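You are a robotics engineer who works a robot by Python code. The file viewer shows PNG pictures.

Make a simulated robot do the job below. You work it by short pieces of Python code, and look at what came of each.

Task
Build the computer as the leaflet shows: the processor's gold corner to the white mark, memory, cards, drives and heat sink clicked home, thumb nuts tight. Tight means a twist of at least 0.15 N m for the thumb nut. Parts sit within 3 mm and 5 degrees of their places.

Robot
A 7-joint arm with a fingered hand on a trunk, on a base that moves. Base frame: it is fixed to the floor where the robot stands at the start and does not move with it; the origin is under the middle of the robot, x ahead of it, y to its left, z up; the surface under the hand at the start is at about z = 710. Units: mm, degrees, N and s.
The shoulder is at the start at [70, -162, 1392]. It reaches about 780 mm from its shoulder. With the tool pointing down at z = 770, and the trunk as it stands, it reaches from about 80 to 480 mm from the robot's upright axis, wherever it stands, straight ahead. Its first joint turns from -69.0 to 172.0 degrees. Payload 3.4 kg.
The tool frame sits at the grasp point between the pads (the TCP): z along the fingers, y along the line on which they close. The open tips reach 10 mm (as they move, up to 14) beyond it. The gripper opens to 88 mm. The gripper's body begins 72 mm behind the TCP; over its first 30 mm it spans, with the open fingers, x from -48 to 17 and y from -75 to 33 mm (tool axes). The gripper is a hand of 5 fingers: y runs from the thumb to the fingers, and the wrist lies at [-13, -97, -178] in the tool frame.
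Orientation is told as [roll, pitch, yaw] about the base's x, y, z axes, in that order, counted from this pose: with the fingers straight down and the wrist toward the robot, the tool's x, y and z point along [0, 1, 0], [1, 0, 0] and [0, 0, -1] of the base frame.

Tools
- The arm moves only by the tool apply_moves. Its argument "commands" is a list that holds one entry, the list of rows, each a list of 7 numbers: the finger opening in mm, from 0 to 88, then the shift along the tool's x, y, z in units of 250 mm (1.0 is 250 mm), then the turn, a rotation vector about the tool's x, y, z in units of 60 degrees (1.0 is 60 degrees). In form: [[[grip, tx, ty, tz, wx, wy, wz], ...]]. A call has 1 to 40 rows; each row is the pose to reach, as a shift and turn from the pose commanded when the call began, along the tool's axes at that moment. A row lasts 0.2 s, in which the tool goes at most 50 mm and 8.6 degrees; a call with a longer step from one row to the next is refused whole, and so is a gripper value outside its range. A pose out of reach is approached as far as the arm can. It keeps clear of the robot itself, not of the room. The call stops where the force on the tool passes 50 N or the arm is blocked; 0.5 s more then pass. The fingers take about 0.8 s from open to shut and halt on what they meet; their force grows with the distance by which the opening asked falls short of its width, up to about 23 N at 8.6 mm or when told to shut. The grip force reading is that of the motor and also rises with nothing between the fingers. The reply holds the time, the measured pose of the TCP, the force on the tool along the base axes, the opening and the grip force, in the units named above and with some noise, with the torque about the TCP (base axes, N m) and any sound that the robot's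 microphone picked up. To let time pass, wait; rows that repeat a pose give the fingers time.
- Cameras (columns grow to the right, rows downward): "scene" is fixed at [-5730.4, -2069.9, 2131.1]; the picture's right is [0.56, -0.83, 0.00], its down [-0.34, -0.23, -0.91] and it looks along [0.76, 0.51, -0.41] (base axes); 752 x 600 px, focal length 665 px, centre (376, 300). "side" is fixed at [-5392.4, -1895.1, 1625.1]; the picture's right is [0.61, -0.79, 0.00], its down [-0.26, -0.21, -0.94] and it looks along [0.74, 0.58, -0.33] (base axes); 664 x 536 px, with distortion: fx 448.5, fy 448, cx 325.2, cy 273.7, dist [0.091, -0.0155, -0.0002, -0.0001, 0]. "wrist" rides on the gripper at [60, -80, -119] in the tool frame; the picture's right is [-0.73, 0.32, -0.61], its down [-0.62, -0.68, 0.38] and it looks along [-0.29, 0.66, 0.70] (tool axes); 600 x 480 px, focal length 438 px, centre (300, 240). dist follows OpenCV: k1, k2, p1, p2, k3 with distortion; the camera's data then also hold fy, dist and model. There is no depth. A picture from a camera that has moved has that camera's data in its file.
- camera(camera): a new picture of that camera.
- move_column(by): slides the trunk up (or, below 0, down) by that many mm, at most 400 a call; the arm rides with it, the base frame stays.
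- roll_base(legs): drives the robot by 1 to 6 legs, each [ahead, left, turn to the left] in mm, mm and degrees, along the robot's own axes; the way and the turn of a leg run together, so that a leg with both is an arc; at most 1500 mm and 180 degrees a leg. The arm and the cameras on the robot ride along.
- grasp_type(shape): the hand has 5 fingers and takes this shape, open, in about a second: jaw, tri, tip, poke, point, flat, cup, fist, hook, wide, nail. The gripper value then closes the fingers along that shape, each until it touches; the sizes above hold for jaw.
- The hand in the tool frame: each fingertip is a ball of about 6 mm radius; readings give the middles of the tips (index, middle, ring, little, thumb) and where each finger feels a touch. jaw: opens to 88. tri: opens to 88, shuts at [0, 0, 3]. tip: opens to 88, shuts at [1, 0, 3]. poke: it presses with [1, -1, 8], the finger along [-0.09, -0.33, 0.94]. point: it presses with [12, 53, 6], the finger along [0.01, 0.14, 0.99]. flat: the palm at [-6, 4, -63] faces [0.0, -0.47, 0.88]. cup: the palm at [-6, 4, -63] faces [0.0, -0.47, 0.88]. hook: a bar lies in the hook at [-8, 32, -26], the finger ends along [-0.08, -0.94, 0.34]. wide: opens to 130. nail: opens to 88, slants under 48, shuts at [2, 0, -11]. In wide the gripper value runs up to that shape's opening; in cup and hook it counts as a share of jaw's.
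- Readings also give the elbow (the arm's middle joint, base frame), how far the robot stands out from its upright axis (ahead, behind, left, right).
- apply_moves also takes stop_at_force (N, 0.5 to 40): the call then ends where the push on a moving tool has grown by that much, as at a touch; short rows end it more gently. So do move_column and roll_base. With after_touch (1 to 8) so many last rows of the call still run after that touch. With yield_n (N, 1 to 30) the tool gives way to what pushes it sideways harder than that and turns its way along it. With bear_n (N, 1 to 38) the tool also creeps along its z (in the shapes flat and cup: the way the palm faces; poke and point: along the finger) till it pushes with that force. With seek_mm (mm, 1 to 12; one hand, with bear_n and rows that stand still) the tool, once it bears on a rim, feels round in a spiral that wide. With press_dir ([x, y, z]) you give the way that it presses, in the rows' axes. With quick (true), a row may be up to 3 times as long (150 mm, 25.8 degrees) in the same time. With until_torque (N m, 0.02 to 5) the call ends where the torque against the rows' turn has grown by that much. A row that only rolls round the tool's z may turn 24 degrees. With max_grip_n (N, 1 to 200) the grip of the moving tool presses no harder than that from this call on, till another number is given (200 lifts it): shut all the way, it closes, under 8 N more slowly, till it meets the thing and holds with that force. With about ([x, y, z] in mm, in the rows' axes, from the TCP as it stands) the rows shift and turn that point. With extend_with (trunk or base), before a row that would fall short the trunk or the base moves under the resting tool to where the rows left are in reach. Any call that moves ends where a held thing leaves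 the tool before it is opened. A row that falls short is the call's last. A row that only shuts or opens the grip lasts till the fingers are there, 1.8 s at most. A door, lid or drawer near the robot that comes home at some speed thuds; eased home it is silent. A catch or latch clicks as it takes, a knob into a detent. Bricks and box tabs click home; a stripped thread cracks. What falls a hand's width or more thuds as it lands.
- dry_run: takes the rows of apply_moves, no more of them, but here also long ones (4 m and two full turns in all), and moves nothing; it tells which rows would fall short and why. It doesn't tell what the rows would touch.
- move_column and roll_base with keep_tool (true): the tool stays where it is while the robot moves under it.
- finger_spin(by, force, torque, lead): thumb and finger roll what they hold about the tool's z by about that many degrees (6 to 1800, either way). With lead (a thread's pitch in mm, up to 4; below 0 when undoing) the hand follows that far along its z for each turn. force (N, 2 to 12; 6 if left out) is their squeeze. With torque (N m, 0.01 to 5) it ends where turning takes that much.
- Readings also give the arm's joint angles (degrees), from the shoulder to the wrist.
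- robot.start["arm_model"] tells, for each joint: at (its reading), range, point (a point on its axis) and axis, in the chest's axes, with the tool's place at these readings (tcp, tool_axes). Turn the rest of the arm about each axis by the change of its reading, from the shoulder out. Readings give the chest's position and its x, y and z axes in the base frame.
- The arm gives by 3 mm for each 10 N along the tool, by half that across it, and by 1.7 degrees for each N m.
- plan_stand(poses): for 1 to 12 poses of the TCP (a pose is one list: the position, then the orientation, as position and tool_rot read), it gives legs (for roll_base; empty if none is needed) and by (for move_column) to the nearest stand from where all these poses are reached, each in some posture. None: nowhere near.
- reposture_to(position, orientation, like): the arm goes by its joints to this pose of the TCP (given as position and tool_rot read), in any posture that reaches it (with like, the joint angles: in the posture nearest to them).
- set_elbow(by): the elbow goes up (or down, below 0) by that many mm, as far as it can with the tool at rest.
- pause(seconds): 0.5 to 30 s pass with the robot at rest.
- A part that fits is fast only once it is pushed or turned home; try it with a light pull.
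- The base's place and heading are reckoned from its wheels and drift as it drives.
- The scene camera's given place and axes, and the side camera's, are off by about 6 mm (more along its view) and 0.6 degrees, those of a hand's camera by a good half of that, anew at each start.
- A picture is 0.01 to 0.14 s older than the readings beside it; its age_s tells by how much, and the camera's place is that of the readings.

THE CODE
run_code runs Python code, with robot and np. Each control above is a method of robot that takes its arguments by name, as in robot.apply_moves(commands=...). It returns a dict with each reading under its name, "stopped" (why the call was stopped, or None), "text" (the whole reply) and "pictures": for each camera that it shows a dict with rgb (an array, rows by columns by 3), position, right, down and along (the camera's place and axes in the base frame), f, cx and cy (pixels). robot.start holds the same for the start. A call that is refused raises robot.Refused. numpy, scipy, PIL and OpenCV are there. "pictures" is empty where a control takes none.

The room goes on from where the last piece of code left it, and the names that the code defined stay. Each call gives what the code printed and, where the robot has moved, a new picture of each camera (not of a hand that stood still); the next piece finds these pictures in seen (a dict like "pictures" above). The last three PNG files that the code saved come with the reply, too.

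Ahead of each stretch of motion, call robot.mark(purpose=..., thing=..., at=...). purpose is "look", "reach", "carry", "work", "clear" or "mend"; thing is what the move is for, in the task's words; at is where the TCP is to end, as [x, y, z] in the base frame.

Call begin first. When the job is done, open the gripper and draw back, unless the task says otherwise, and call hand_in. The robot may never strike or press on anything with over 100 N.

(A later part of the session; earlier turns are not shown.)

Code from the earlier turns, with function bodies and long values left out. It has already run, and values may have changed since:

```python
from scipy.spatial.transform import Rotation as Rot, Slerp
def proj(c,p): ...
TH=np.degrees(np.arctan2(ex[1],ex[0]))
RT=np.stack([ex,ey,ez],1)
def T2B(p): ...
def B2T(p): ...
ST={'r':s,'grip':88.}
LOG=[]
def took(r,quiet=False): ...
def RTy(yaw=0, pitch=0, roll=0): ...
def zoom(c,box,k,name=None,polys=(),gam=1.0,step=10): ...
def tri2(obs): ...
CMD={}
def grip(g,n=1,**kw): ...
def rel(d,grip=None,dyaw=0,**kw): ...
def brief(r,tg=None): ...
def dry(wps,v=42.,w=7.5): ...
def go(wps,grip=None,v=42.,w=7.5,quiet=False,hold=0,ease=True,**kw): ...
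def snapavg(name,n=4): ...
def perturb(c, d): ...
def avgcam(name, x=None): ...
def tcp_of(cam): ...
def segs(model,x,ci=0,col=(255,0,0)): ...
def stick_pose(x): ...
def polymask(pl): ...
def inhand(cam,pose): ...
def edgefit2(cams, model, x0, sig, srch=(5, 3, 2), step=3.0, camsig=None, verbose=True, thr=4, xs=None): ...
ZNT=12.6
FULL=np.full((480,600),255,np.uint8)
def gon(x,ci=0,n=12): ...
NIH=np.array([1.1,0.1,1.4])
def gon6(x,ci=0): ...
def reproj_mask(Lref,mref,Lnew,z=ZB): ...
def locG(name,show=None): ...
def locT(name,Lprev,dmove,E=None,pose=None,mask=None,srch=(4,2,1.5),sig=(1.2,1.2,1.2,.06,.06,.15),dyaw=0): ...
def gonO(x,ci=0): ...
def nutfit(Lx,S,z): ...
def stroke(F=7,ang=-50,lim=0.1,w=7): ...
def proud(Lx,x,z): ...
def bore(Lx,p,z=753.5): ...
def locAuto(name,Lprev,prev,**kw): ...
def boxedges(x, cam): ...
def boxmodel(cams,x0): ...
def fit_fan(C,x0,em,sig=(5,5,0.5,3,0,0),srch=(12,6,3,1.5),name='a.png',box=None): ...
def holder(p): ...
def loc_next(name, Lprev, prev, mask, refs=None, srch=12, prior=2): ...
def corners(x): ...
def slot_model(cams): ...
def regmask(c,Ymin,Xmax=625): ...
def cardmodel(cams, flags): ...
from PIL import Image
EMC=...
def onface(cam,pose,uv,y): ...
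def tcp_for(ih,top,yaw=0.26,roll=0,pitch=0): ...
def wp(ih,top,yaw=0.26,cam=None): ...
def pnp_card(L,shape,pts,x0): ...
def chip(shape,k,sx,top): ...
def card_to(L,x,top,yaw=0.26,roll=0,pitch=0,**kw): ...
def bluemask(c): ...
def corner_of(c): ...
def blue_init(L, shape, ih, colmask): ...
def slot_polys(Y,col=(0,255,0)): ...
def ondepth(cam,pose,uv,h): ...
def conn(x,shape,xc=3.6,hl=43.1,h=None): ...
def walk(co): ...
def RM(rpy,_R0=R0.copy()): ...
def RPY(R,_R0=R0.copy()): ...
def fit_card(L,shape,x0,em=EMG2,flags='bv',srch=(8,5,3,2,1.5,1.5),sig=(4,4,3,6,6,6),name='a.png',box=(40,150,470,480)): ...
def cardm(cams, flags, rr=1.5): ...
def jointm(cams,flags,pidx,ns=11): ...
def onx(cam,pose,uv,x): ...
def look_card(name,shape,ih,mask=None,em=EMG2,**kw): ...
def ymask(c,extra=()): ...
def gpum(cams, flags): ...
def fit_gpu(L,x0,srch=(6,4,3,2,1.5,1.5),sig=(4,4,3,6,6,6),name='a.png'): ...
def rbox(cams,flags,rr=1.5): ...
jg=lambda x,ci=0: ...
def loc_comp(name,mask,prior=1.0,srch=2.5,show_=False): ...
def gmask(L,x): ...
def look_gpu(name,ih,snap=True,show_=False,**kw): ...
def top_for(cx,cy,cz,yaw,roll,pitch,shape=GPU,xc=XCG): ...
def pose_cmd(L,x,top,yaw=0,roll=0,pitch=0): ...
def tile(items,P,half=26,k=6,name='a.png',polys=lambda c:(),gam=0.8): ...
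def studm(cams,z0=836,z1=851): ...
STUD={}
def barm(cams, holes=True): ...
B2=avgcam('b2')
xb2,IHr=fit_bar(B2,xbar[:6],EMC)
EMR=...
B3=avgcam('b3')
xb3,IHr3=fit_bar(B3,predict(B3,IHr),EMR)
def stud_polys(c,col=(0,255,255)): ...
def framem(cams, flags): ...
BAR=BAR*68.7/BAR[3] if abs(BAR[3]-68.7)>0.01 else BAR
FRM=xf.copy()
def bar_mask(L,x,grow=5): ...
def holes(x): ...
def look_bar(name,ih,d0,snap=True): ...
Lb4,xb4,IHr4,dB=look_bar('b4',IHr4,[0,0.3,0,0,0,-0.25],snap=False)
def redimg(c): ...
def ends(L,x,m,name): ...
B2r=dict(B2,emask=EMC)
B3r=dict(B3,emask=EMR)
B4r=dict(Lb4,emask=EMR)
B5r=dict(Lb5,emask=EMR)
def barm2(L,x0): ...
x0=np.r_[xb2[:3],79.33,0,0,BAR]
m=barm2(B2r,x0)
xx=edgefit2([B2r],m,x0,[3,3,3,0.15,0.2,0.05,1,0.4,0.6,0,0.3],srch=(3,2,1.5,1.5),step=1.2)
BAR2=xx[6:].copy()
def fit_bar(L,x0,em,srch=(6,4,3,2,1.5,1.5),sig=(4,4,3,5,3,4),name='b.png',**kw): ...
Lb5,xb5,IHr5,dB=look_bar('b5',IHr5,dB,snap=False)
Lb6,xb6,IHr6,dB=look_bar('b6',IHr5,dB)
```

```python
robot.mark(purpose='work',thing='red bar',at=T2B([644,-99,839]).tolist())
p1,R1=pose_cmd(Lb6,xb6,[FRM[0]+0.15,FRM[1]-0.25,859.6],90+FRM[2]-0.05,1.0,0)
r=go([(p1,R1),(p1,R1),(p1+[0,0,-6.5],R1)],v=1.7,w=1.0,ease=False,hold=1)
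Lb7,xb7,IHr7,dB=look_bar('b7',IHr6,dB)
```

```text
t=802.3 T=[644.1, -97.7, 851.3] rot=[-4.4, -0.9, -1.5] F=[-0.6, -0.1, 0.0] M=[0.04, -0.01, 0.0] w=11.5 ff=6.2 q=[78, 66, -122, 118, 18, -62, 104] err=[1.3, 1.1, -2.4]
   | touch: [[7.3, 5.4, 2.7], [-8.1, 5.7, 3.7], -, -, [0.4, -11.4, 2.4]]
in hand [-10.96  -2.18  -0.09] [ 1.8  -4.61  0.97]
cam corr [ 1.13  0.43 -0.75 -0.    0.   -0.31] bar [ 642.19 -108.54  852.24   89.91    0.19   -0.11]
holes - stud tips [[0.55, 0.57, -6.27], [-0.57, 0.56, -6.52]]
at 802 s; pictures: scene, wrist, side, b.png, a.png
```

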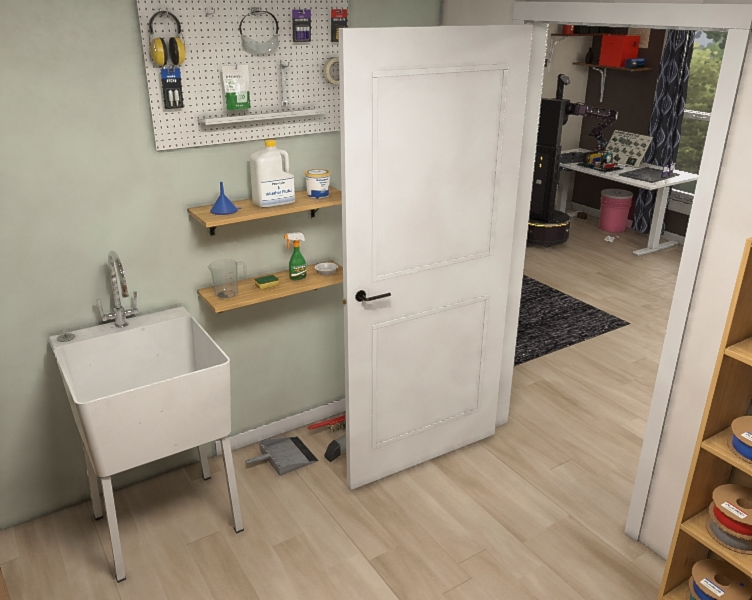

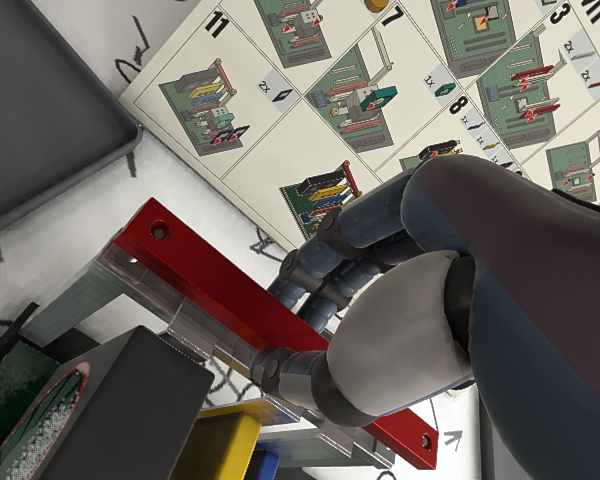

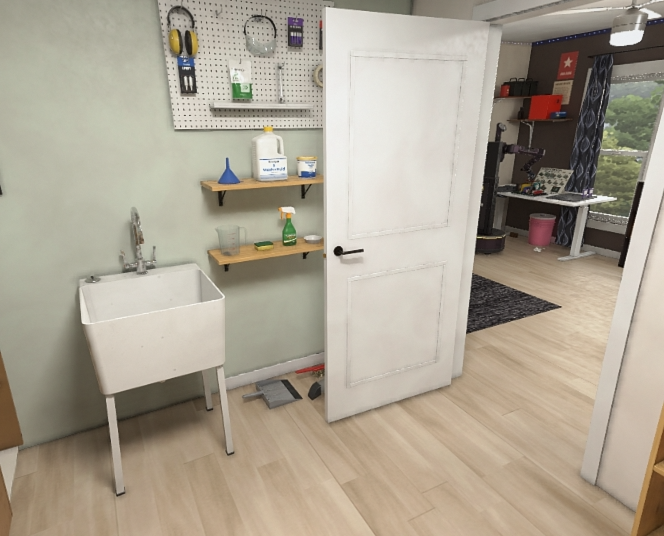

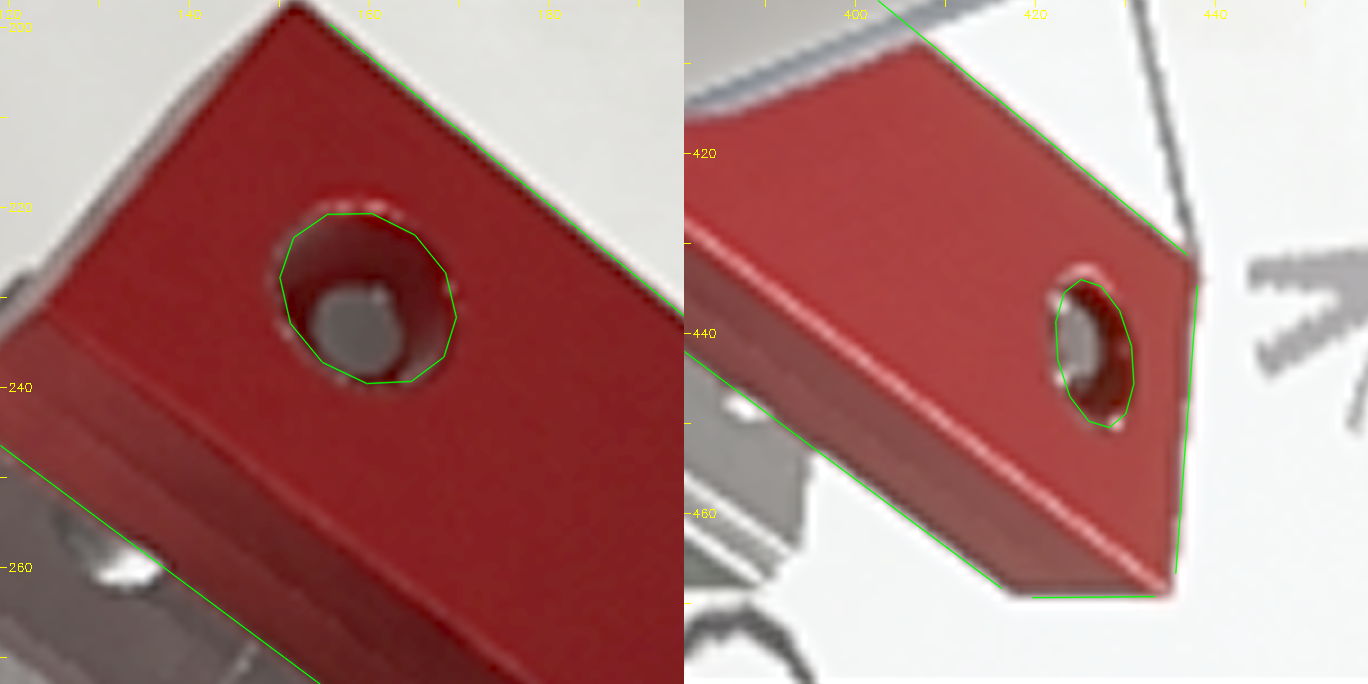

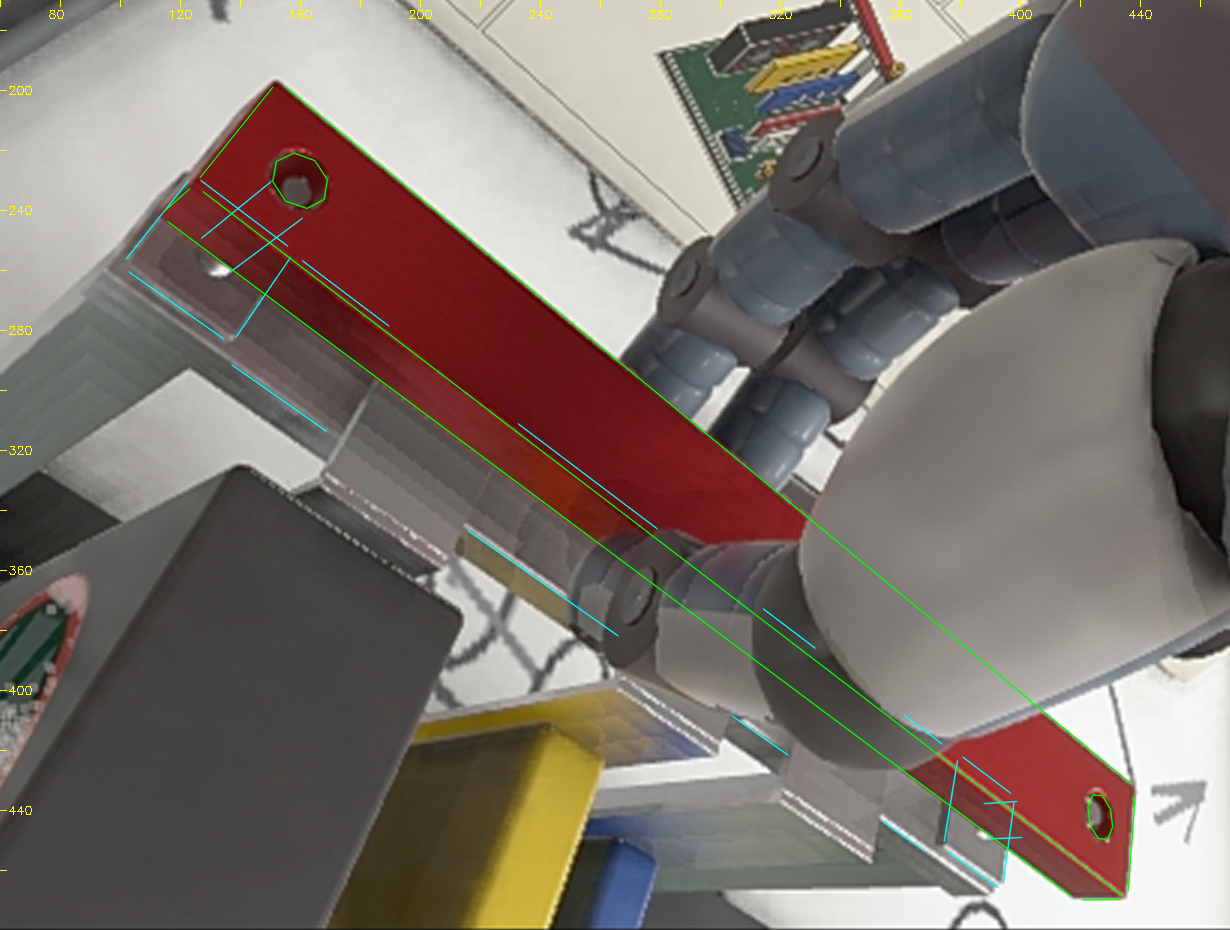

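```python
r=rel([0,-0.3,-16],v=3,stop_at_force=3.5)
Lb8,xb8,IHr8,dB=look_bar('b8',IHr7,dB)
```

```text
t=804.4 T=[644.7, -98.3, 838.0] rot=[-4.4, -0.9, -1.6] F=[-0.1, 0.7, 0.7] M=[-0.04, 0.05, 0.0] w=10.1 ff=6.8 q=[76, 65, -122, 116, 16, -61, 105] err=[1.9, 0.8, -0.0]
   | touch: [[7.8, 5.4, 4.1], [-8.4, 6.2, 2.3], -, -, [0.2, -10.5, 2.3]]
   | stopped in row 7: the force on the tool changed by as much as was asked; the commanded pose now lies on the row's line, as far along as the tool got
in hand [-10.13  -3.24  -1.86] [ 2.57 -4.76  0.39]
Traceback (most recent call last):
  File "code332", line 13, in look_bar
    C=dict(C,emask=EMR&bar_mask(C,x)); m=framem([C],['LRrt']); edgefit2([C],m,FRM,[0]*9,srch=(4,3,2,1.5,1.5),step=1.5,camsig=[1.2,1.2,1.0,.06,.06,.2],verbose=False); L=edgefit2.cams[0]
                                                               ~~~~~~~~^^^^^^^^^^^^^^^^^^^^^^^^^^^^^^^^^^^^^^^^^^^^^^^^^^^^^^^^^^^^^^^^^^^^^^^^^^^^^^^^^^^^^^^^^^^^^
  File "code137", line 36, in edgefit2
    o=least_squares(f,X[fr],max_nfev=25);X[fr]=o.x
  File "code137", line 35, in f
    XX=X.copy();XX[fr]=y;e=res(XX)/0.6;return np.r_[np.sign(e)*np.sqrt(np.log1p(e*e))*0.5,(y-X0[fr])/SG[fr]]
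                           ~~~^^^^
  File "code137", line 33, in res
    return np.concatenate(out)
           ~~~~~~~~~~~~~~^^^^^
ValueError: need at least one array to concatenate
at 804 s; pictures: scene, wrist, side, b.png
```

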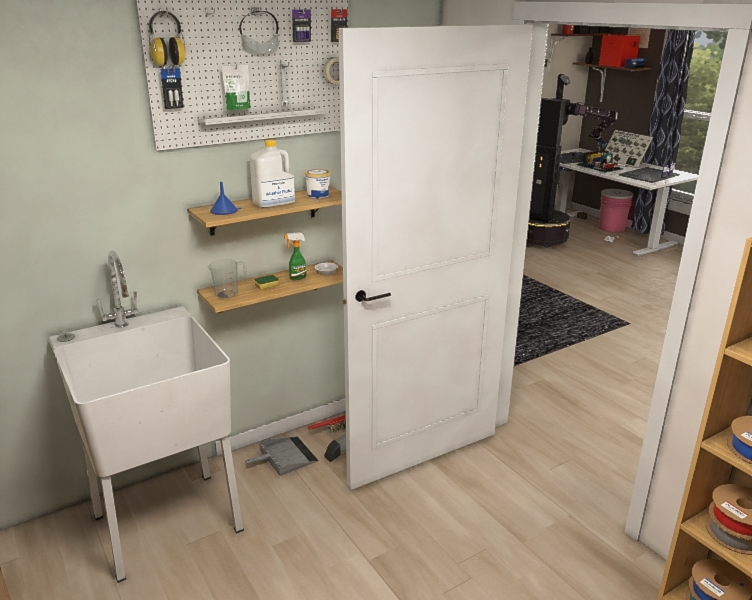

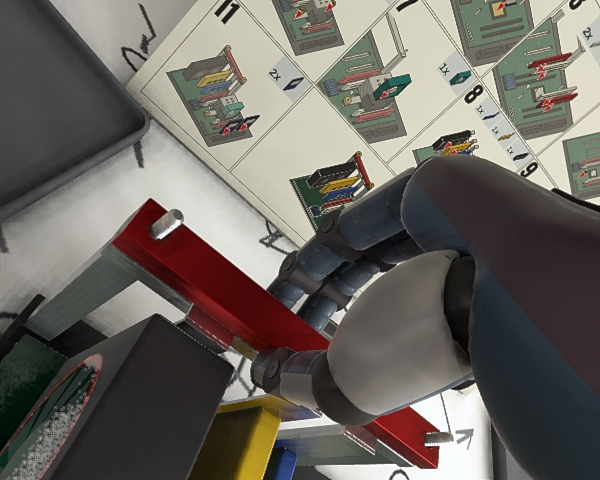

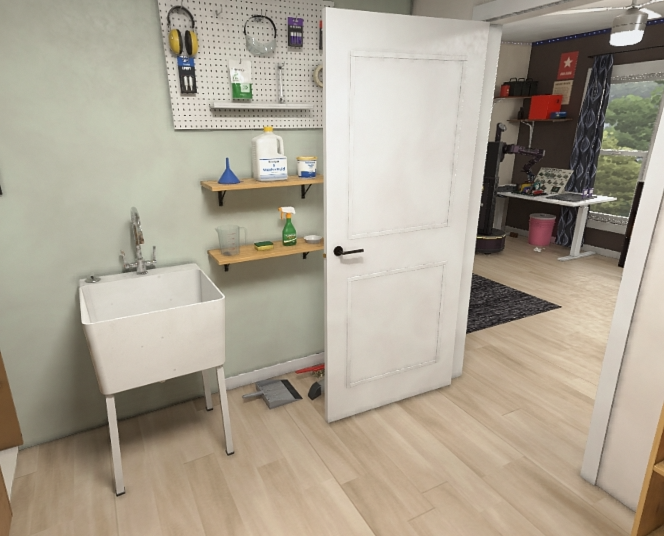

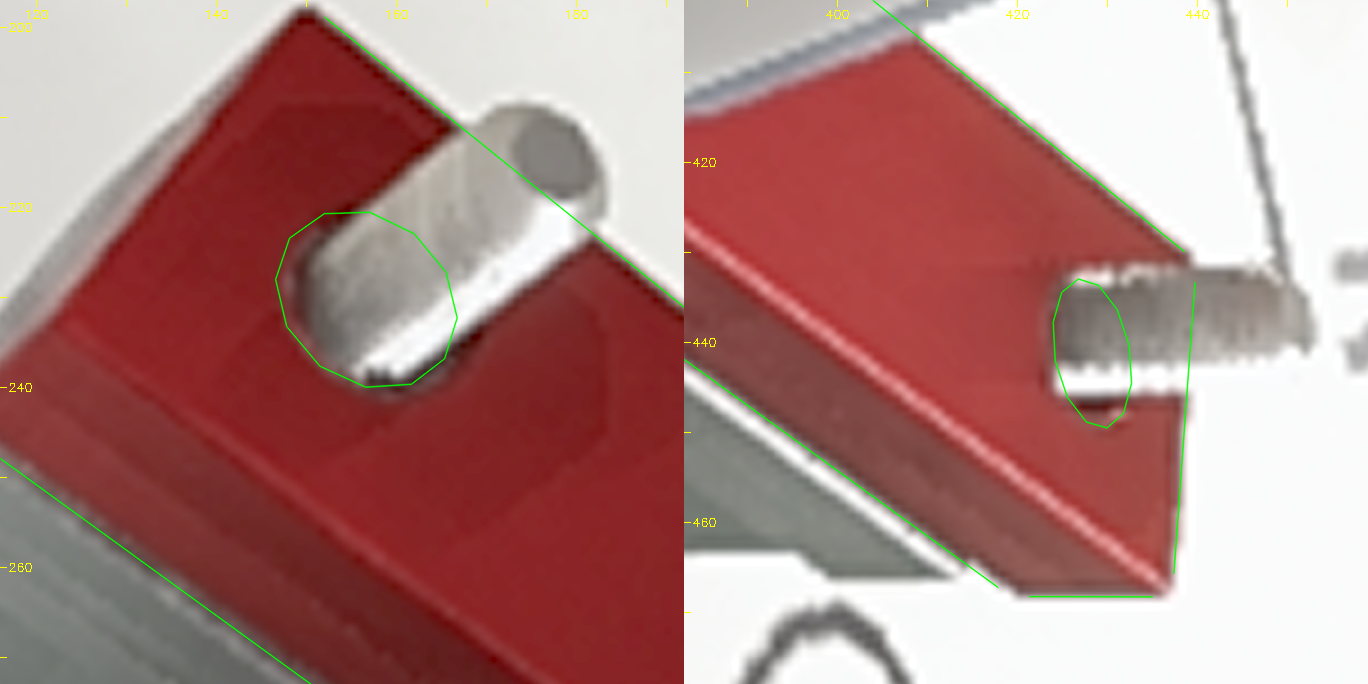

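```python
known=('time_s','position','tool_rot','wrist_force','wrist_torque','width','finger_force','shape','fingertips','joint angles','elbow','trunk travel','robot x','stands out','chest','joints allow')
for l in LOG:
    if 'position' in l and 330<l['time_s']<690 and str(l.get('shape','')).startswith(('tip','nail')):
        ex_=[s[:230] for s in l['text'].split('\n') if not s.startswith(known) and not s.startswith(('touch','mean'))]
        print(l['time_s'],B2T(l['position']).round(1).tolist(),round(RPY(RM(l['tool_rot']))[2]-TH),'Fz',l['wrist_force'][2],'w',l['width'],'ff',l['finger_force'],ex_)
```

```text
348.8 [460.2, -249.5, 753.1] -87 Fz -0.5 w 23.6 ff 0.0 ['fingers rolled: 727.0', 'strokes: 18']
386.1 [462.5, -248.6, 750.8] -77 Fz 0.6 w 26.6 ff 0.0 ['fingers rolled: 369.0', 'strokes: 11', 'stopped: the twist at the wrist rose to the torque asked for']
387.6 [462.9, -248.7, 750.8] -77 Fz -0.1 w 18.0 ff 8.0 []
390.1 [462.5, -249.4, 750.1] -105 Fz 0.2 w 16.8 ff 18.0 []
390.7 [461.8, -248.6, 750.1] -105 Fz 0.9 w 16.8 ff 17.7 []
392.0 [461.7, -248.6, 749.9] -105 Fz 0.1 w 27.4 ff 0.0 []
393.2 [462.0, -249.2, 749.8] -84 Fz 0.8 w 27.7 ff 0.0 []
412.1 [461.4, -248.4, 751.9] -84 Fz 0.8 w 25.4 ff 0.1 ['fingers rolled: 180.0', 'strokes: 8']
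446.9 [461.2, -247.7, 749.9] -84 Fz 0.2 w 23.2 ff 0.1 ['fingers rolled: 403.0', 'strokes: 16']
448.2 [461.2, -249.8, 751.0] -69 Fz 0.0 w 26.2 ff 0.0 []
450.3 [460.1, -249.2, 750.8] -69 Fz 0.7 w 13.6 ff 23.7 []
452.1 [462.0, -250.1, 750.0] -106 Fz -0.6 w 11.9 ff 22.8 ['stopped in row 6: the torque grew by the amount asked; the commanded pose is now the measured one']
453.4 [461.7, -249.9, 751.9] -106 Fz 0.4 w 32.7 ff 0.0 []
454.6 [451.0, -248.6, 811.5] -92 Fz -1.0 w 32.7 ff 0.1 []
458.0 [237.0, -377.8, 811.4] 195 Fz 0.1 w 32.7 ff 0.1 []
462.2 [434.4, 246.4, 889.8] 80 Fz 0.1 w 32.7 ff 0.1 []
464.0 [433.4, 246.7, 789.8] 80 Fz -0.5 w 32.7 ff 0.1 []
465.2 [429.2, 244.5, 739.6] 100 Fz -0.5 w 33.9 ff 0.1 []
466.4 [429.2, 243.5, 726.7] 100 Fz -0.2 w 33.9 ff 0.1 []
467.9 [429.3, 243.4, 726.6] 100 Fz -0.1 w 17.6 ff 7.0 []
469.0 [428.5, 244.7, 754.5] 100 Fz -0.7 w 16.2 ff 6.4 []
473.5 [611.3, -250.0, 872.1] 108 Fz 0.4 w 16.4 ff 6.8 []
474.9 [614.2, -243.5, 786.8] 108 Fz -0.1 w 16.4 ff 7.2 []
475.9 [613.2, -243.0, 767.3] 108 Fz 0.1 w 16.4 ff 6.7 []
476.4 [613.8, -244.6, 767.1] 108 Fz -1.4 w 16.4 ff 6.8 []
479.5 [613.9, -244.6, 756.7] 108 Fz 3.1 w 16.9 ff 7.2 []
561.7 [612.8, -246.2, 752.7] 56 Fz 0.9 w 22.5 ff 0.0 ['fingers rolled: 1369.0', 'strokes: 30']
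563.8 [611.8, -245.3, 752.0] 109 Fz -0.3 w 30.9 ff 0.1 []
565.5 [612.6, -246.9, 751.8] 109 Fz 0.6 w 15.1 ff 23.7 []
567.1 [611.5, -244.6, 751.9] 65 Fz 1.1 w 11.9 ff 22.7 []
568.3 [612.4, -245.1, 751.4] 65 Fz 1.0 w 27.6 ff 0.1 []
570.2 [612.0, -244.8, 751.4] 110 Fz -0.7 w 28.2 ff 0.0 []
570.8 [612.5, -244.6, 750.9] 110 Fz -0.4 w 28.2 ff 0.1 []
572.2 [613.6, -242.5, 753.2] 110 Fz 7.5 w 4.6 ff 22.3 []
574.4 [607.0, -237.0, 747.1] 70 Fz -3.3 w 0.1 ff 23.1 ['stopped in row 6: the held thing left the tool; the commanded pose is now the measured one']
576.4 [604.7, -241.2, 747.0] 71 Fz -0.1 w 1.2 ff 3.7 ["stopped in row 5: the force on the tool changed by as much as was asked; the commanded pose now lies on the row's line, as far along as the tool got"]
583.8 [603.3, -237.4, 752.8] 71 Fz 0.0 w 29.6 ff 0.0 []
585.7 [612.7, -244.5, 753.0] 110 Fz -0.4 w 29.5 ff 0.0 []
586.4 [612.1, -244.7, 750.7] 107 Fz -0.7 w 24.5 ff 0.1 []
587.5 [612.6, -245.6, 750.2] 107 Fz 0.0 w 16.1 ff 15.1 []
589.2 [612.6, -244.4, 750.7] 76 Fz 0.1 w 15.4 ff 14.7 []
590.7 [613.0, -243.8, 748.4] 77 Fz 0.2 w 24.4 ff 0.0 []
592.1 [613.0, -244.3, 748.2] 104 Fz 0.0 w 24.5 ff 0.1 []
630.3 [612.7, -243.9, 758.2] 152 Fz 1.6 w 31.5 ff 0.1 ['fingers rolled: 95.0', 'strokes: 3', 'stopped: the twist at the wrist rose to the torque asked for']
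632.8 [612.0, -246.1, 752.4] 110 Fz -0.7 w 24.8 ff 0.1 []
633.4 [612.1, -245.8, 751.3] 106 Fz -0.8 w 24.9 ff 0.1 []
634.7 [609.1, -246.8, 751.8] 106 Fz 1.3 w 12.3 ff 11.7 []
636.8 [610.8, -244.0, 751.6] 106 Fz 0.1 w 27.3 ff 0.1 []
637.5 [610.9, -244.0, 749.5] 106 Fz 0.3 w 27.3 ff 0.0 []
638.0 [613.5, -242.4, 750.4] 106 Fz 0.0 w 27.3 ff 0.0 []
639.1 [616.6, -240.4, 753.0] 106 Fz 8.6 w 7.9 ff 6.8 []
641.8 [618.7, -240.2, 753.6] 106 Fz 0.6 w 25.6 ff 0.1 []
642.8 [609.4, -246.8, 746.4] 113 Fz 0.2 w 25.5 ff 0.1 []
643.6 [613.6, -244.4, 749.9] 113 Fz -0.1 w 25.0 ff 0.1 []
644.9 [615.8, -242.2, 751.9] 113 Fz 2.4 w 13.4 ff 3.2 []
647.5 [614.2, -244.4, 750.6] 68 Fz 9.7 w 12.0 ff 0.8 []
648.9 [613.2, -243.7, 749.4] 69 Fz 0.5 w 24.2 ff 0.0 []
650.5 [614.3, -243.6, 752.1] 113 Fz -1.0 w 24.2 ff 0.0 []
651.0 [614.1, -243.8, 751.9] 113 Fz 0.7 w 24.2 ff 0.1 []
651.5 [614.1, -243.9, 752.0] 113 Fz 0.2 w 24.2 ff 0.1 []
652.0 [614.1, -243.9, 751.9] 113 Fz -0.3 w 24.2 ff 0.1 []
652.5 [613.0, -244.4, 751.2] 113 Fz 0.8 w 24.2 ff 0.0 []
665.7 [613.4, -244.2, 751.3] 113 Fz -0.3 w 23.8 ff 0.1 ['fingers rolled: 168.0', 'strokes: 5', 'stopped: it turns too hard, or the strokes slip, at about 0.40 N m']
666.6 [614.3, -245.7, 751.2] 104 Fz 0.1 w 23.4 ff 0.1 []
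667.7 [613.7, -245.5, 750.7] 104 Fz -0.1 w 16.9 ff 4.3 []
668.2 [614.1, -245.5, 750.9] 104 Fz -0.2 w 16.4 ff 3.3 []
668.7 [614.1, -245.5, 750.9] 104 Fz 0.1 w 16.2 ff 2.8 []
669.2 [614.0, -245.6, 750.9] 104 Fz 0.3 w 16.2 ff 3.2 []
670.7 [614.6, -245.3, 750.8] 84 Fz 1.3 w 15.9 ff 4.4 []
671.4 [614.7, -245.4, 750.7] 84 Fz 0.4 w 14.9 ff 9.4 []
672.7 [614.2, -245.6, 751.2] 59 Fz 1.0 w 13.1 ff 15.7 []
674.0 [612.3, -246.1, 751.6] 59 Fz 0.3 w 26.1 ff 0.0 []
675.9 [614.1, -243.3, 752.9] 104 Fz -0.3 w 26.1 ff 0.0 []
683.2 [614.3, -242.7, 753.0] 104 Fz 0.5 w 25.1 ff 0.0 ['fingers rolled: 49.0', 'strokes: 2', 'stopped: it turns too hard, or the strokes slip, at about 0.43 N m']
685.2 [677.1, -174.6, 896.1] 101 Fz 0.2 w 70.1 ff 0.0 []
at 804 s; pictures: none, as the robot has not moved
```

```python
for l in LOG:
    if 'position' in l and 240<l['time_s']<349 and str(l.get('shape','')).startswith(('tip','nail')):
        ex_=[s[:200] for s in l['text'].split('\n') if not s.startswith(known) and not s.startswith(('touch','mean'))]
        print(l['time_s'],B2T(l['position']).round(1).tolist(),round(RPY(RM(l['tool_rot']))[2]-TH),'Fz',l['wrist_force'][2],'w',l['width'],'ff',l['finger_force'],ex_)
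print(NIH, ZNT)
B1n=dict(avgcam('b1')); B2n=dict(avgcam('b2'))
for C in (B1n,B2n): xn4=nutfit(C,[595,335],725.9)
for n in ('c3','g8','y7'): xn2=nutfit(dict(avgcam(n)),[587,170],725.9) if n!='c3' else None
a=zoom(B2n,(95,80,185,165),7,None,gam=0.7,polys=segs(lambda x,ci:gonO(x),xn4)); Image.fromarray(a).save('a.png')
```

```text
244.4 [536.5, -246.0, 968.8] 90 Fz 0.0 w 82.3 ff 0.0 []
247.5 [446.5, 211.1, 969.0] 147 Fz 0.6 w 77.9 ff 0.0 []
254.8 [475.3, 75.6, 749.9] 135 Fz -0.7 w 32.8 ff 0.1 []
255.9 [475.8, 76.3, 725.2] 150 Fz -0.3 w 33.2 ff 0.0 []
256.9 [474.8, 72.4, 714.1] 150 Fz 0.8 w 33.2 ff 0.0 []
258.3 [475.0, 73.6, 709.8] 150 Fz 0.5 w 33.3 ff 0.1 ["stopped in row 4: the force on the tool changed by as much as was asked; the commanded pose now lies on the row's line, as far along as the tool got"]
260.4 [475.3, 75.0, 709.0] 150 Fz 3.0 w 16.9 ff 5.2 []
261.7 [475.2, 72.2, 733.0] 150 Fz -0.6 w 16.6 ff 5.0 []
266.0 [455.5, -248.4, 766.6] -83 Fz -0.9 w 16.6 ff 5.2 []
267.3 [458.4, -246.8, 753.5] -83 Fz -0.3 w 15.7 ff 5.4 []
268.0 [458.4, -249.2, 752.2] -83 Fz -0.7 w 15.7 ff 4.7 []
269.3 [459.7, -246.6, 749.4] -83 Fz -0.1 w 16.2 ff 5.2 ["stopped in row 4: the force on the tool changed by as much as was asked; the commanded pose now lies on the row's line, as far along as the tool got"]
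270.8 [460.1, -246.2, 749.6] -89 Fz 2.0 w 15.7 ff 6.7 []
272.5 [457.5, -247.2, 750.5] -107 Fz 1.1 w 15.1 ff 7.2 []
273.7 [458.7, -246.2, 752.2] -107 Fz -1.6 w 15.0 ff 6.9 []
275.4 [459.7, -246.5, 754.1] -78 Fz -0.4 w 15.9 ff 7.1 []
275.9 [458.9, -247.9, 752.0] -78 Fz 0.5 w 15.9 ff 6.6 []
277.3 [459.7, -248.9, 748.5] -78 Fz -0.1 w 15.4 ff 9.1 []
278.9 [460.2, -249.6, 742.4] -78 Fz -0.2 w 15.3 ff 8.8 []
280.7 [459.7, -249.6, 741.2] -78 Fz 1.6 w 15.3 ff 9.3 []
305.1 [459.9, -245.7, 739.5] -78 Fz 1.8 w 21.6 ff 0.0 ['fingers rolled: 361.0', 'strokes: 12']
306.1 [459.8, -248.8, 778.9] -87 Fz -0.7 w 30.2 ff 0.0 []
307.0 [459.9, -248.6, 778.5] -87 Fz -0.8 w 80.7 ff 0.1 []
308.5 [460.4, -250.4, 776.6] -87 Fz -1.0 w 37.4 ff 3.4 []
310.0 [460.9, -251.3, 756.0] -87 Fz 0.2 w 30.9 ff 0.3 []
310.5 [461.3, -249.4, 754.8] -87 Fz -0.1 w 30.9 ff 0.1 []
348.8 [460.2, -249.5, 753.1] -87 Fz -0.5 w 23.6 ff 0.0 ['fingers rolled: 727.0', 'strokes: 18']
[1.1 0.1 1.4] 12.6
nut [594.13 335.42 725.9 ] phase 4.2 in tool [90.92 36.12 41.19]
nut [591.28 332.07 725.88] phase 3.3 in tool [85.41 35.61  4.17]
nut [584.39 168.87 725.89] phase 16.0 in tool [-48.25 241.14  80.92]
nut [585.19 167.94 725.89] phase 16.9 in tool [-15.86 285.75  84.  ]
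at 804 s; pictures: a.png
```

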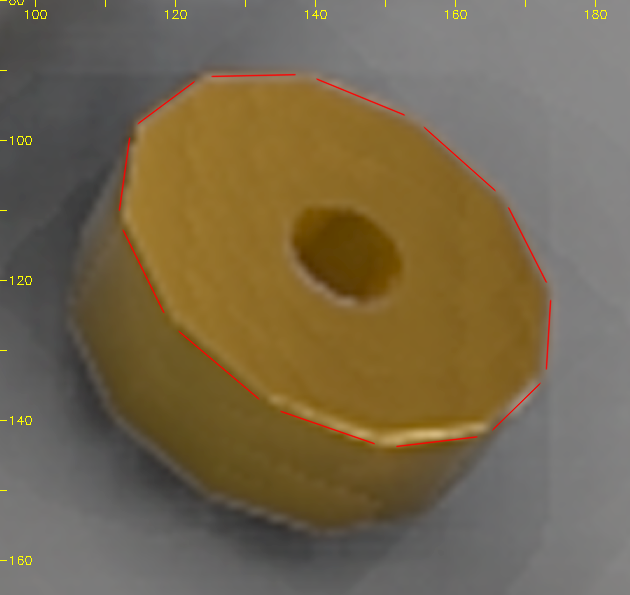

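```python
pc=CMD['p'].copy(); Rc=CMD['R'].copy()
robot.mark(purpose='clear',thing='red bar',at=(pc+[0,0,45]).tolist())
go([(pc,Rc,30)],hold=1,quiet=True,max_grip_n=200)
go([(pc+[0,0,20],Rc,32),(T2B([640,-75,885]),RTy(5),40)],v=30)
r=robot.grasp_type(shape='tip'); took(r,True); ST['grip']=88.; brief(r)
N2=np.array([584.8,168.4]); robot.mark(purpose='reach',thing='thumb nut',at=T2B([*N2,726]).tolist())
W=[(T2B([615,30,880]),RTy(18),60),(T2B([N2[0],N2[1]-8,785]),RTy(31.5),34),(T2B([N2[0]-0.5,N2[1]-1,752]),RTy(31.5),33)]
dry(W); r=go(W,v=38,hold=1)
snapavg('k1'); K1=avgcam('k1'); xk=nutfit(K1,N2,725.9)
u,v=proj(K1,T2B(xk[:3])).astype(int); zoom(K1,(u-70,v-70,u+70,v+70),6,'a.png',gam=0.7,polys=segs(lambda x,ci:gonO(x),xk));
```

```text
t=807.0 T=[640.2, -75.6, 883.7] rot=[-0.1, -0.2, 4.9] F=[-0.5, -0.6, -0.3] M=[0.01, -0.02, 0.02] w=37.1 ff=0.0 q=[82, 70, -120, 122, 22, -58, 96] err=[0.2, -0.6, -1.3]
t=807.9 T=[640.1, -75.9, 883.4] rot=[-0.1, -0.2, 4.8] F=[0.7, -0.1, -0.6] M=[-0.02, -0.01, -0.02] w=87.6 ff=0.1 q=[82, 70, -120, 122, 22, -58, 96]
every row is in reach

t=810.6 T=[587.9, 167.8, 751.4] rot=[-0.1, 0.1, 31.4] F=[-0.1, -0.4, -0.1] M=[0.02, 0.01, -0.02] w=32.7 ff=0.1 q=[64, 24, -119, 94, 12, -54, 100] err=[3.6, 0.4, -0.6]
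nut [584.6  165.73 725.89] phase 12.8 in tool [-0.2  -3.57 26.23]
at 811 s; pictures: scene, wrist, side, a.png
```

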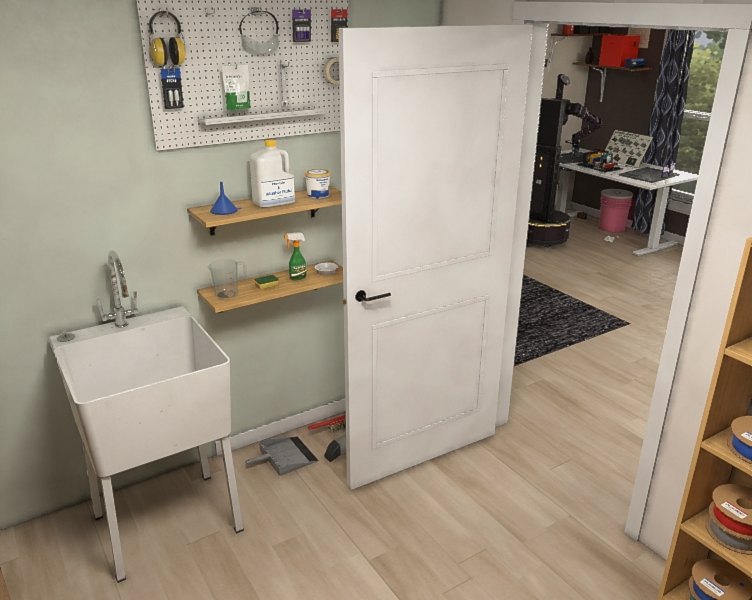

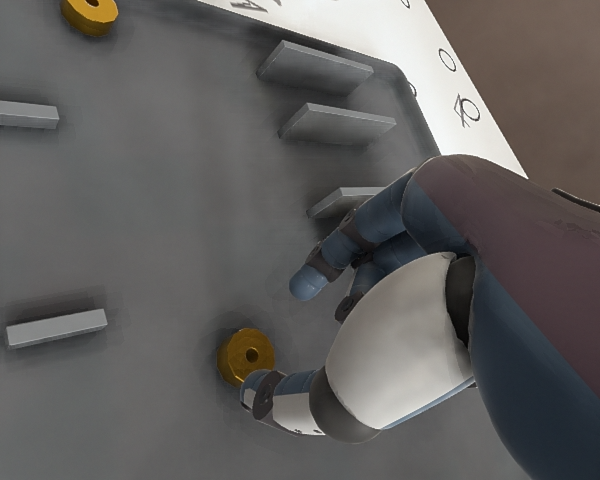

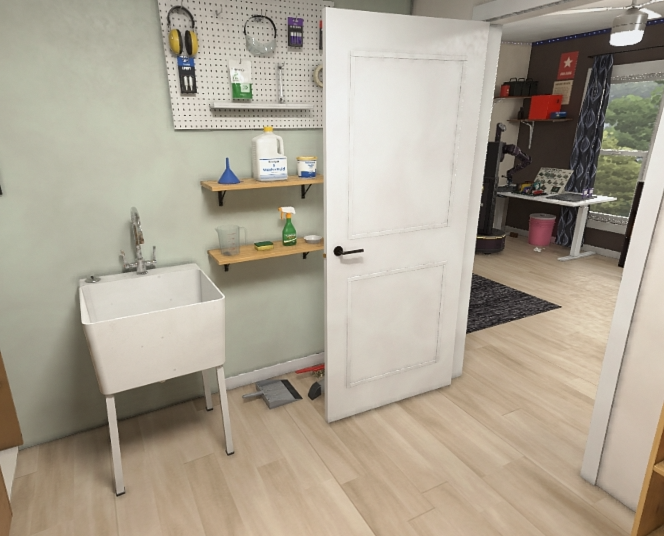

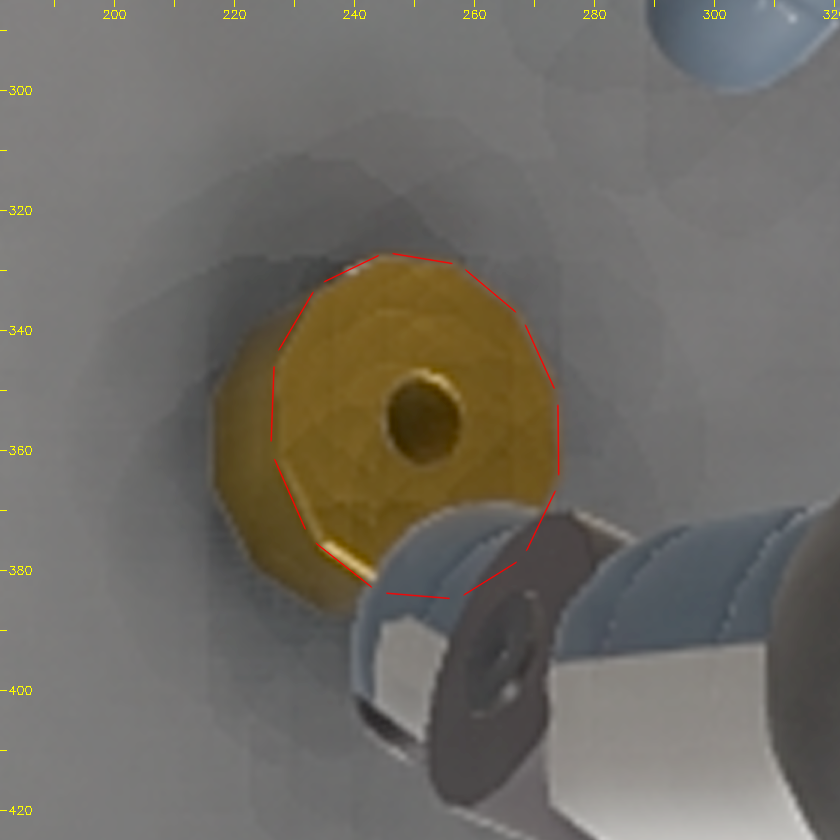

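```python
EMT2=polymask([(286,280),(310,245),(345,210),(420,150),(600,140),(600,480),(520,480),(468,380),(380,436),(355,448),(325,440),(285,438),(236,410),(236,372),(262,362),(320,362),(330,300),(300,305)])
for C,p,ph in[(dict(K1,emask=EMT2),xk[:2],xk[3]),(dict(B2n,emask=FULL),[591.3,332.1],3.3),(dict(B1n,emask=FULL),[591.6,332.1],3.3)]:
    gon6.cam=B2T(C['position']); x=edgefit2([C],gon6,[*p,725.9,ph,11.21,5.45,0,0],[2,2,3,5,0.01,0.2,0,0],srch=(3,2,1.5,1.5),step=1.2)
    x=edgefit2([C],gon6,[*p,725.9,ph,11.21,5.45,0,0],[2,2,0.01,5,0.5,0.2,0,0],srch=(3,2,1.5,1.5),step=1.2)
cN=[dict(K1,emask=FULL),dict(B2n,emask=FULL),dict(B1n,emask=FULL)]
P,res=tri2([(K1,90,1)]*0+[(B2n,144.2,116.3),(B1n,105,166.5),(avgcam('b3'),117,160.3),(avgcam('c3'),142.7,30.3),(avgcam('y1'),77,30.5)]); print(B2T(P).round(2),np.round(res,1).tolist())
```

```text
edgefit2 [586.94, 165.37, 722.56, -14.21, 11.21, 5.46, 0.0, 0.0] n 138 med 0.25 in 0.97
edgefit2 [584.74, 165.75, 725.9, -14.42, 10.89, 5.41, 0.0, 0.0] n 138 med 0.28 in 0.96
edgefit2 [593.62, 332.08, 723.53, 2.53, 11.21, 5.46, 0.0, 0.0] n 201 med 0.28 in 0.96
edgefit2 [591.36, 332.1, 725.9, 1.51, 11.0, 5.42, 0.0, 0.0] n 201 med 0.47 in 0.99
edgefit2 [594.06, 332.34, 722.82, 2.61, 11.21, 5.43, 0.0, 0.0] n 176 med 0.26 in 0.97
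edgefit2 [591.87, 332.34, 725.9, 3.61, 10.93, 5.39, 0.0, 0.0] n 176 med 0.27 in 0.97
[591.61 331.79 725.68] [[0.9, 0.6], [1.5, 2.0], [-1.9, 0.4], [0.0, -0.9], [2.3, 0.8]]
at 811 s; pictures: none, as the robot has not moved
```

```python
RN=10.95
def nut_here(C,p,z,ph,em=EMT2,sz=0.01,name='a.png',tilt=0):
    C=dict(C,emask=em); gon6.cam=B2T(C['position']); x=edgefit2([C],gon6,[*p[:2],z,ph,RN,5.42,0,0],[2,2,sz,6,0.02,0.1,tilt,tilt],srch=(4,3,2,1.5,1.5),step=1.2,verbose=False)
    pa,Ra=tcp_of(C); print('nut',x[:4].round(2),'tilt',x[6:].round(1),'in tool',(Ra.T@(T2B(x[:3])-pa)).round(2))
    u,v=proj(C,T2B(x[:3])).astype(int); zoom(C,(u-60,v-60,u+60,v+60),6,name,gam=0.7,polys=segs(gon6,x,0,(0,255,255))); return x
Rt=RTy(30.6); pa,Ra=tcp_of(K1); pt=T2B([584.74,165.75,725.85])-Rt@[1.1,0.1,0.0]
p1=CMD['p']+pt-pa; R1=Rt@Ra.T@CMD['R']
r=go([(p1+[0,0,14],R1),(p1,R1)],v=9,hold=1,stop_at_force=4)
snapavg('k2'); K2=avgcam('k2'); xk2=nut_here(K2,[584.74,165.75],725.85,15.6,em=FULL)
```

```text
t=812.1 T=[585.7, 164.8, 724.8] rot=[0.1, 0.1, 30.9] F=[-0.7, -0.2, 0.1] M=[-0.02, 0.01, -0.01] w=32.7 ff=0.1 q=[60, 23, -118, 89, 9, -51, 101] err=[3.8, 0.4, -0.9]
nut [584.84 166.51 725.85  17.87] tilt [0. 0.] in tool [ 1.96 -0.63 -0.91]
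at 812 s; pictures: scene, wrist, side, a.png
```

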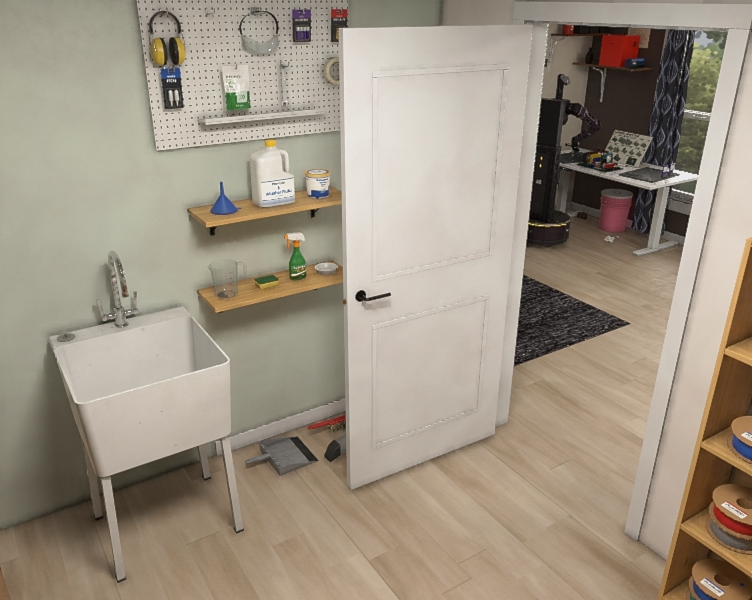

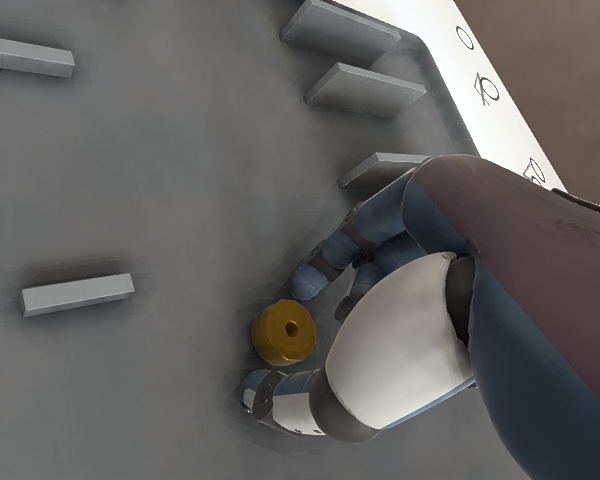

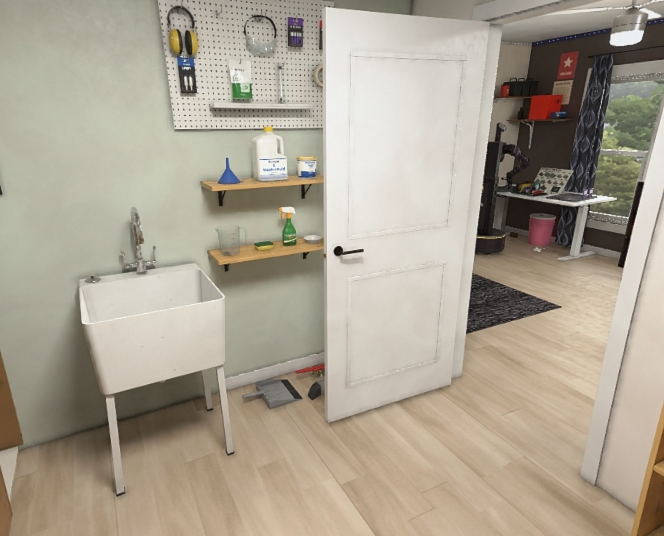

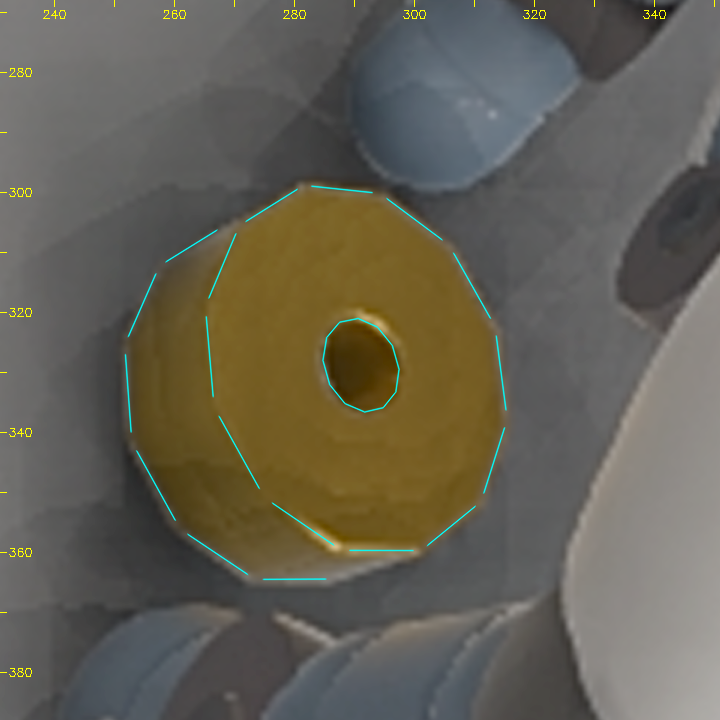

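```python
grip(0,n=2,max_grip_n=7)
SL=np.array([FRM[0]-FRM[3]*np.sin(np.radians(FRM[2])),FRM[1]+FRM[3]*np.cos(np.radians(FRM[2]))]); SR=2*FRM[:2]-SL; print(SL,SR)
robot.mark(purpose='carry',thing='thumb nut',at=T2B([*SL,858]).tolist())
pc=CMD['p'].copy(); Rc=CMD['R'].copy()
W=[(pc+[0,0,25],Rc),(T2B([600,120,840]),RTy(26)),(T2B([SL[0]-4,SL[1]+15,895]),RTy(12)),(T2B([SL[0]-2.5,SL[1]-2,880]),RTy(10))]
dry(W); r=go(W,v=30,hold=2)
snapavg('k3'); K3=perturb(avgcam('k3'),[0.9,0.7,-0.4,0,0,-0.28])
EMN2=polymask([(283,282),(296,262),(345,210),(420,150),(600,140),(600,480),(520,480),(468,380),(380,420),(355,432),(325,422),(285,412),(250,392),(246,368),(262,353),(290,350),(326,352),(332,300),(312,318),(296,308)])
pa,Ra=tcp_of(K3); xk3=nut_here(K3,B2T(pa+Ra@[1.5,0,-0.9]),B2T(pa+Ra@[1.5,0,-0.9])[2],(17.87-30.9+10)%30,em=EMN2,sz=0.4,tilt=4,name='b.png')
zoom(K3,(120,170,520,480),3,'a.png',gam=0.7,polys=[([a,b],(0,255,255)) for k in 'LR' for a,b in studm([K3],839.3,850.4)(np.r_[STUD[k][:2],2.4],0)],step=20);
```

```text
t=813.8 T=[585.6, 164.5, 725.1] rot=[0.1, 0.0, 30.9] F=[0.0, -0.1, 0.9] M=[0.02, -0.01, -0.01] w=14.5 ff=7.1 q=[60, 23, -118, 89, 9, -51, 101]
   | mean force: [0.13, -0.11, 0.86]
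   | touch: [[1.2, 9.6, 4.7], -, -, -, [0.5, -10.9, 2.6]]
[641.71194661 -40.38879881] [ 642.62620481 -177.78575704]
every row is in reach

t=816.8 T=[640.7, -43.2, 880.4] rot=[0.0, 0.0, 9.9] F=[-0.0, -0.2, -0.3] M=[0.04, 0.01, 0.01] w=15.8 ff=7.5 q=[81, 65, -118, 121, 22, -57, 95] err=[1.5, -0.8, 0.4]
   | mean force: [0.02, -0.53, -0.15]
   | touch: [[0.0, 8.7, 2.9], -, -, -, [0.8, -10.4, 2.7]]
nut [640.62 -41.69 880.99  23.39] tilt [-0.2  0.9] in tool [ 1.68 -0.79 -0.97]
at 817 s; pictures: scene, wrist, side, b.png, a.png
```

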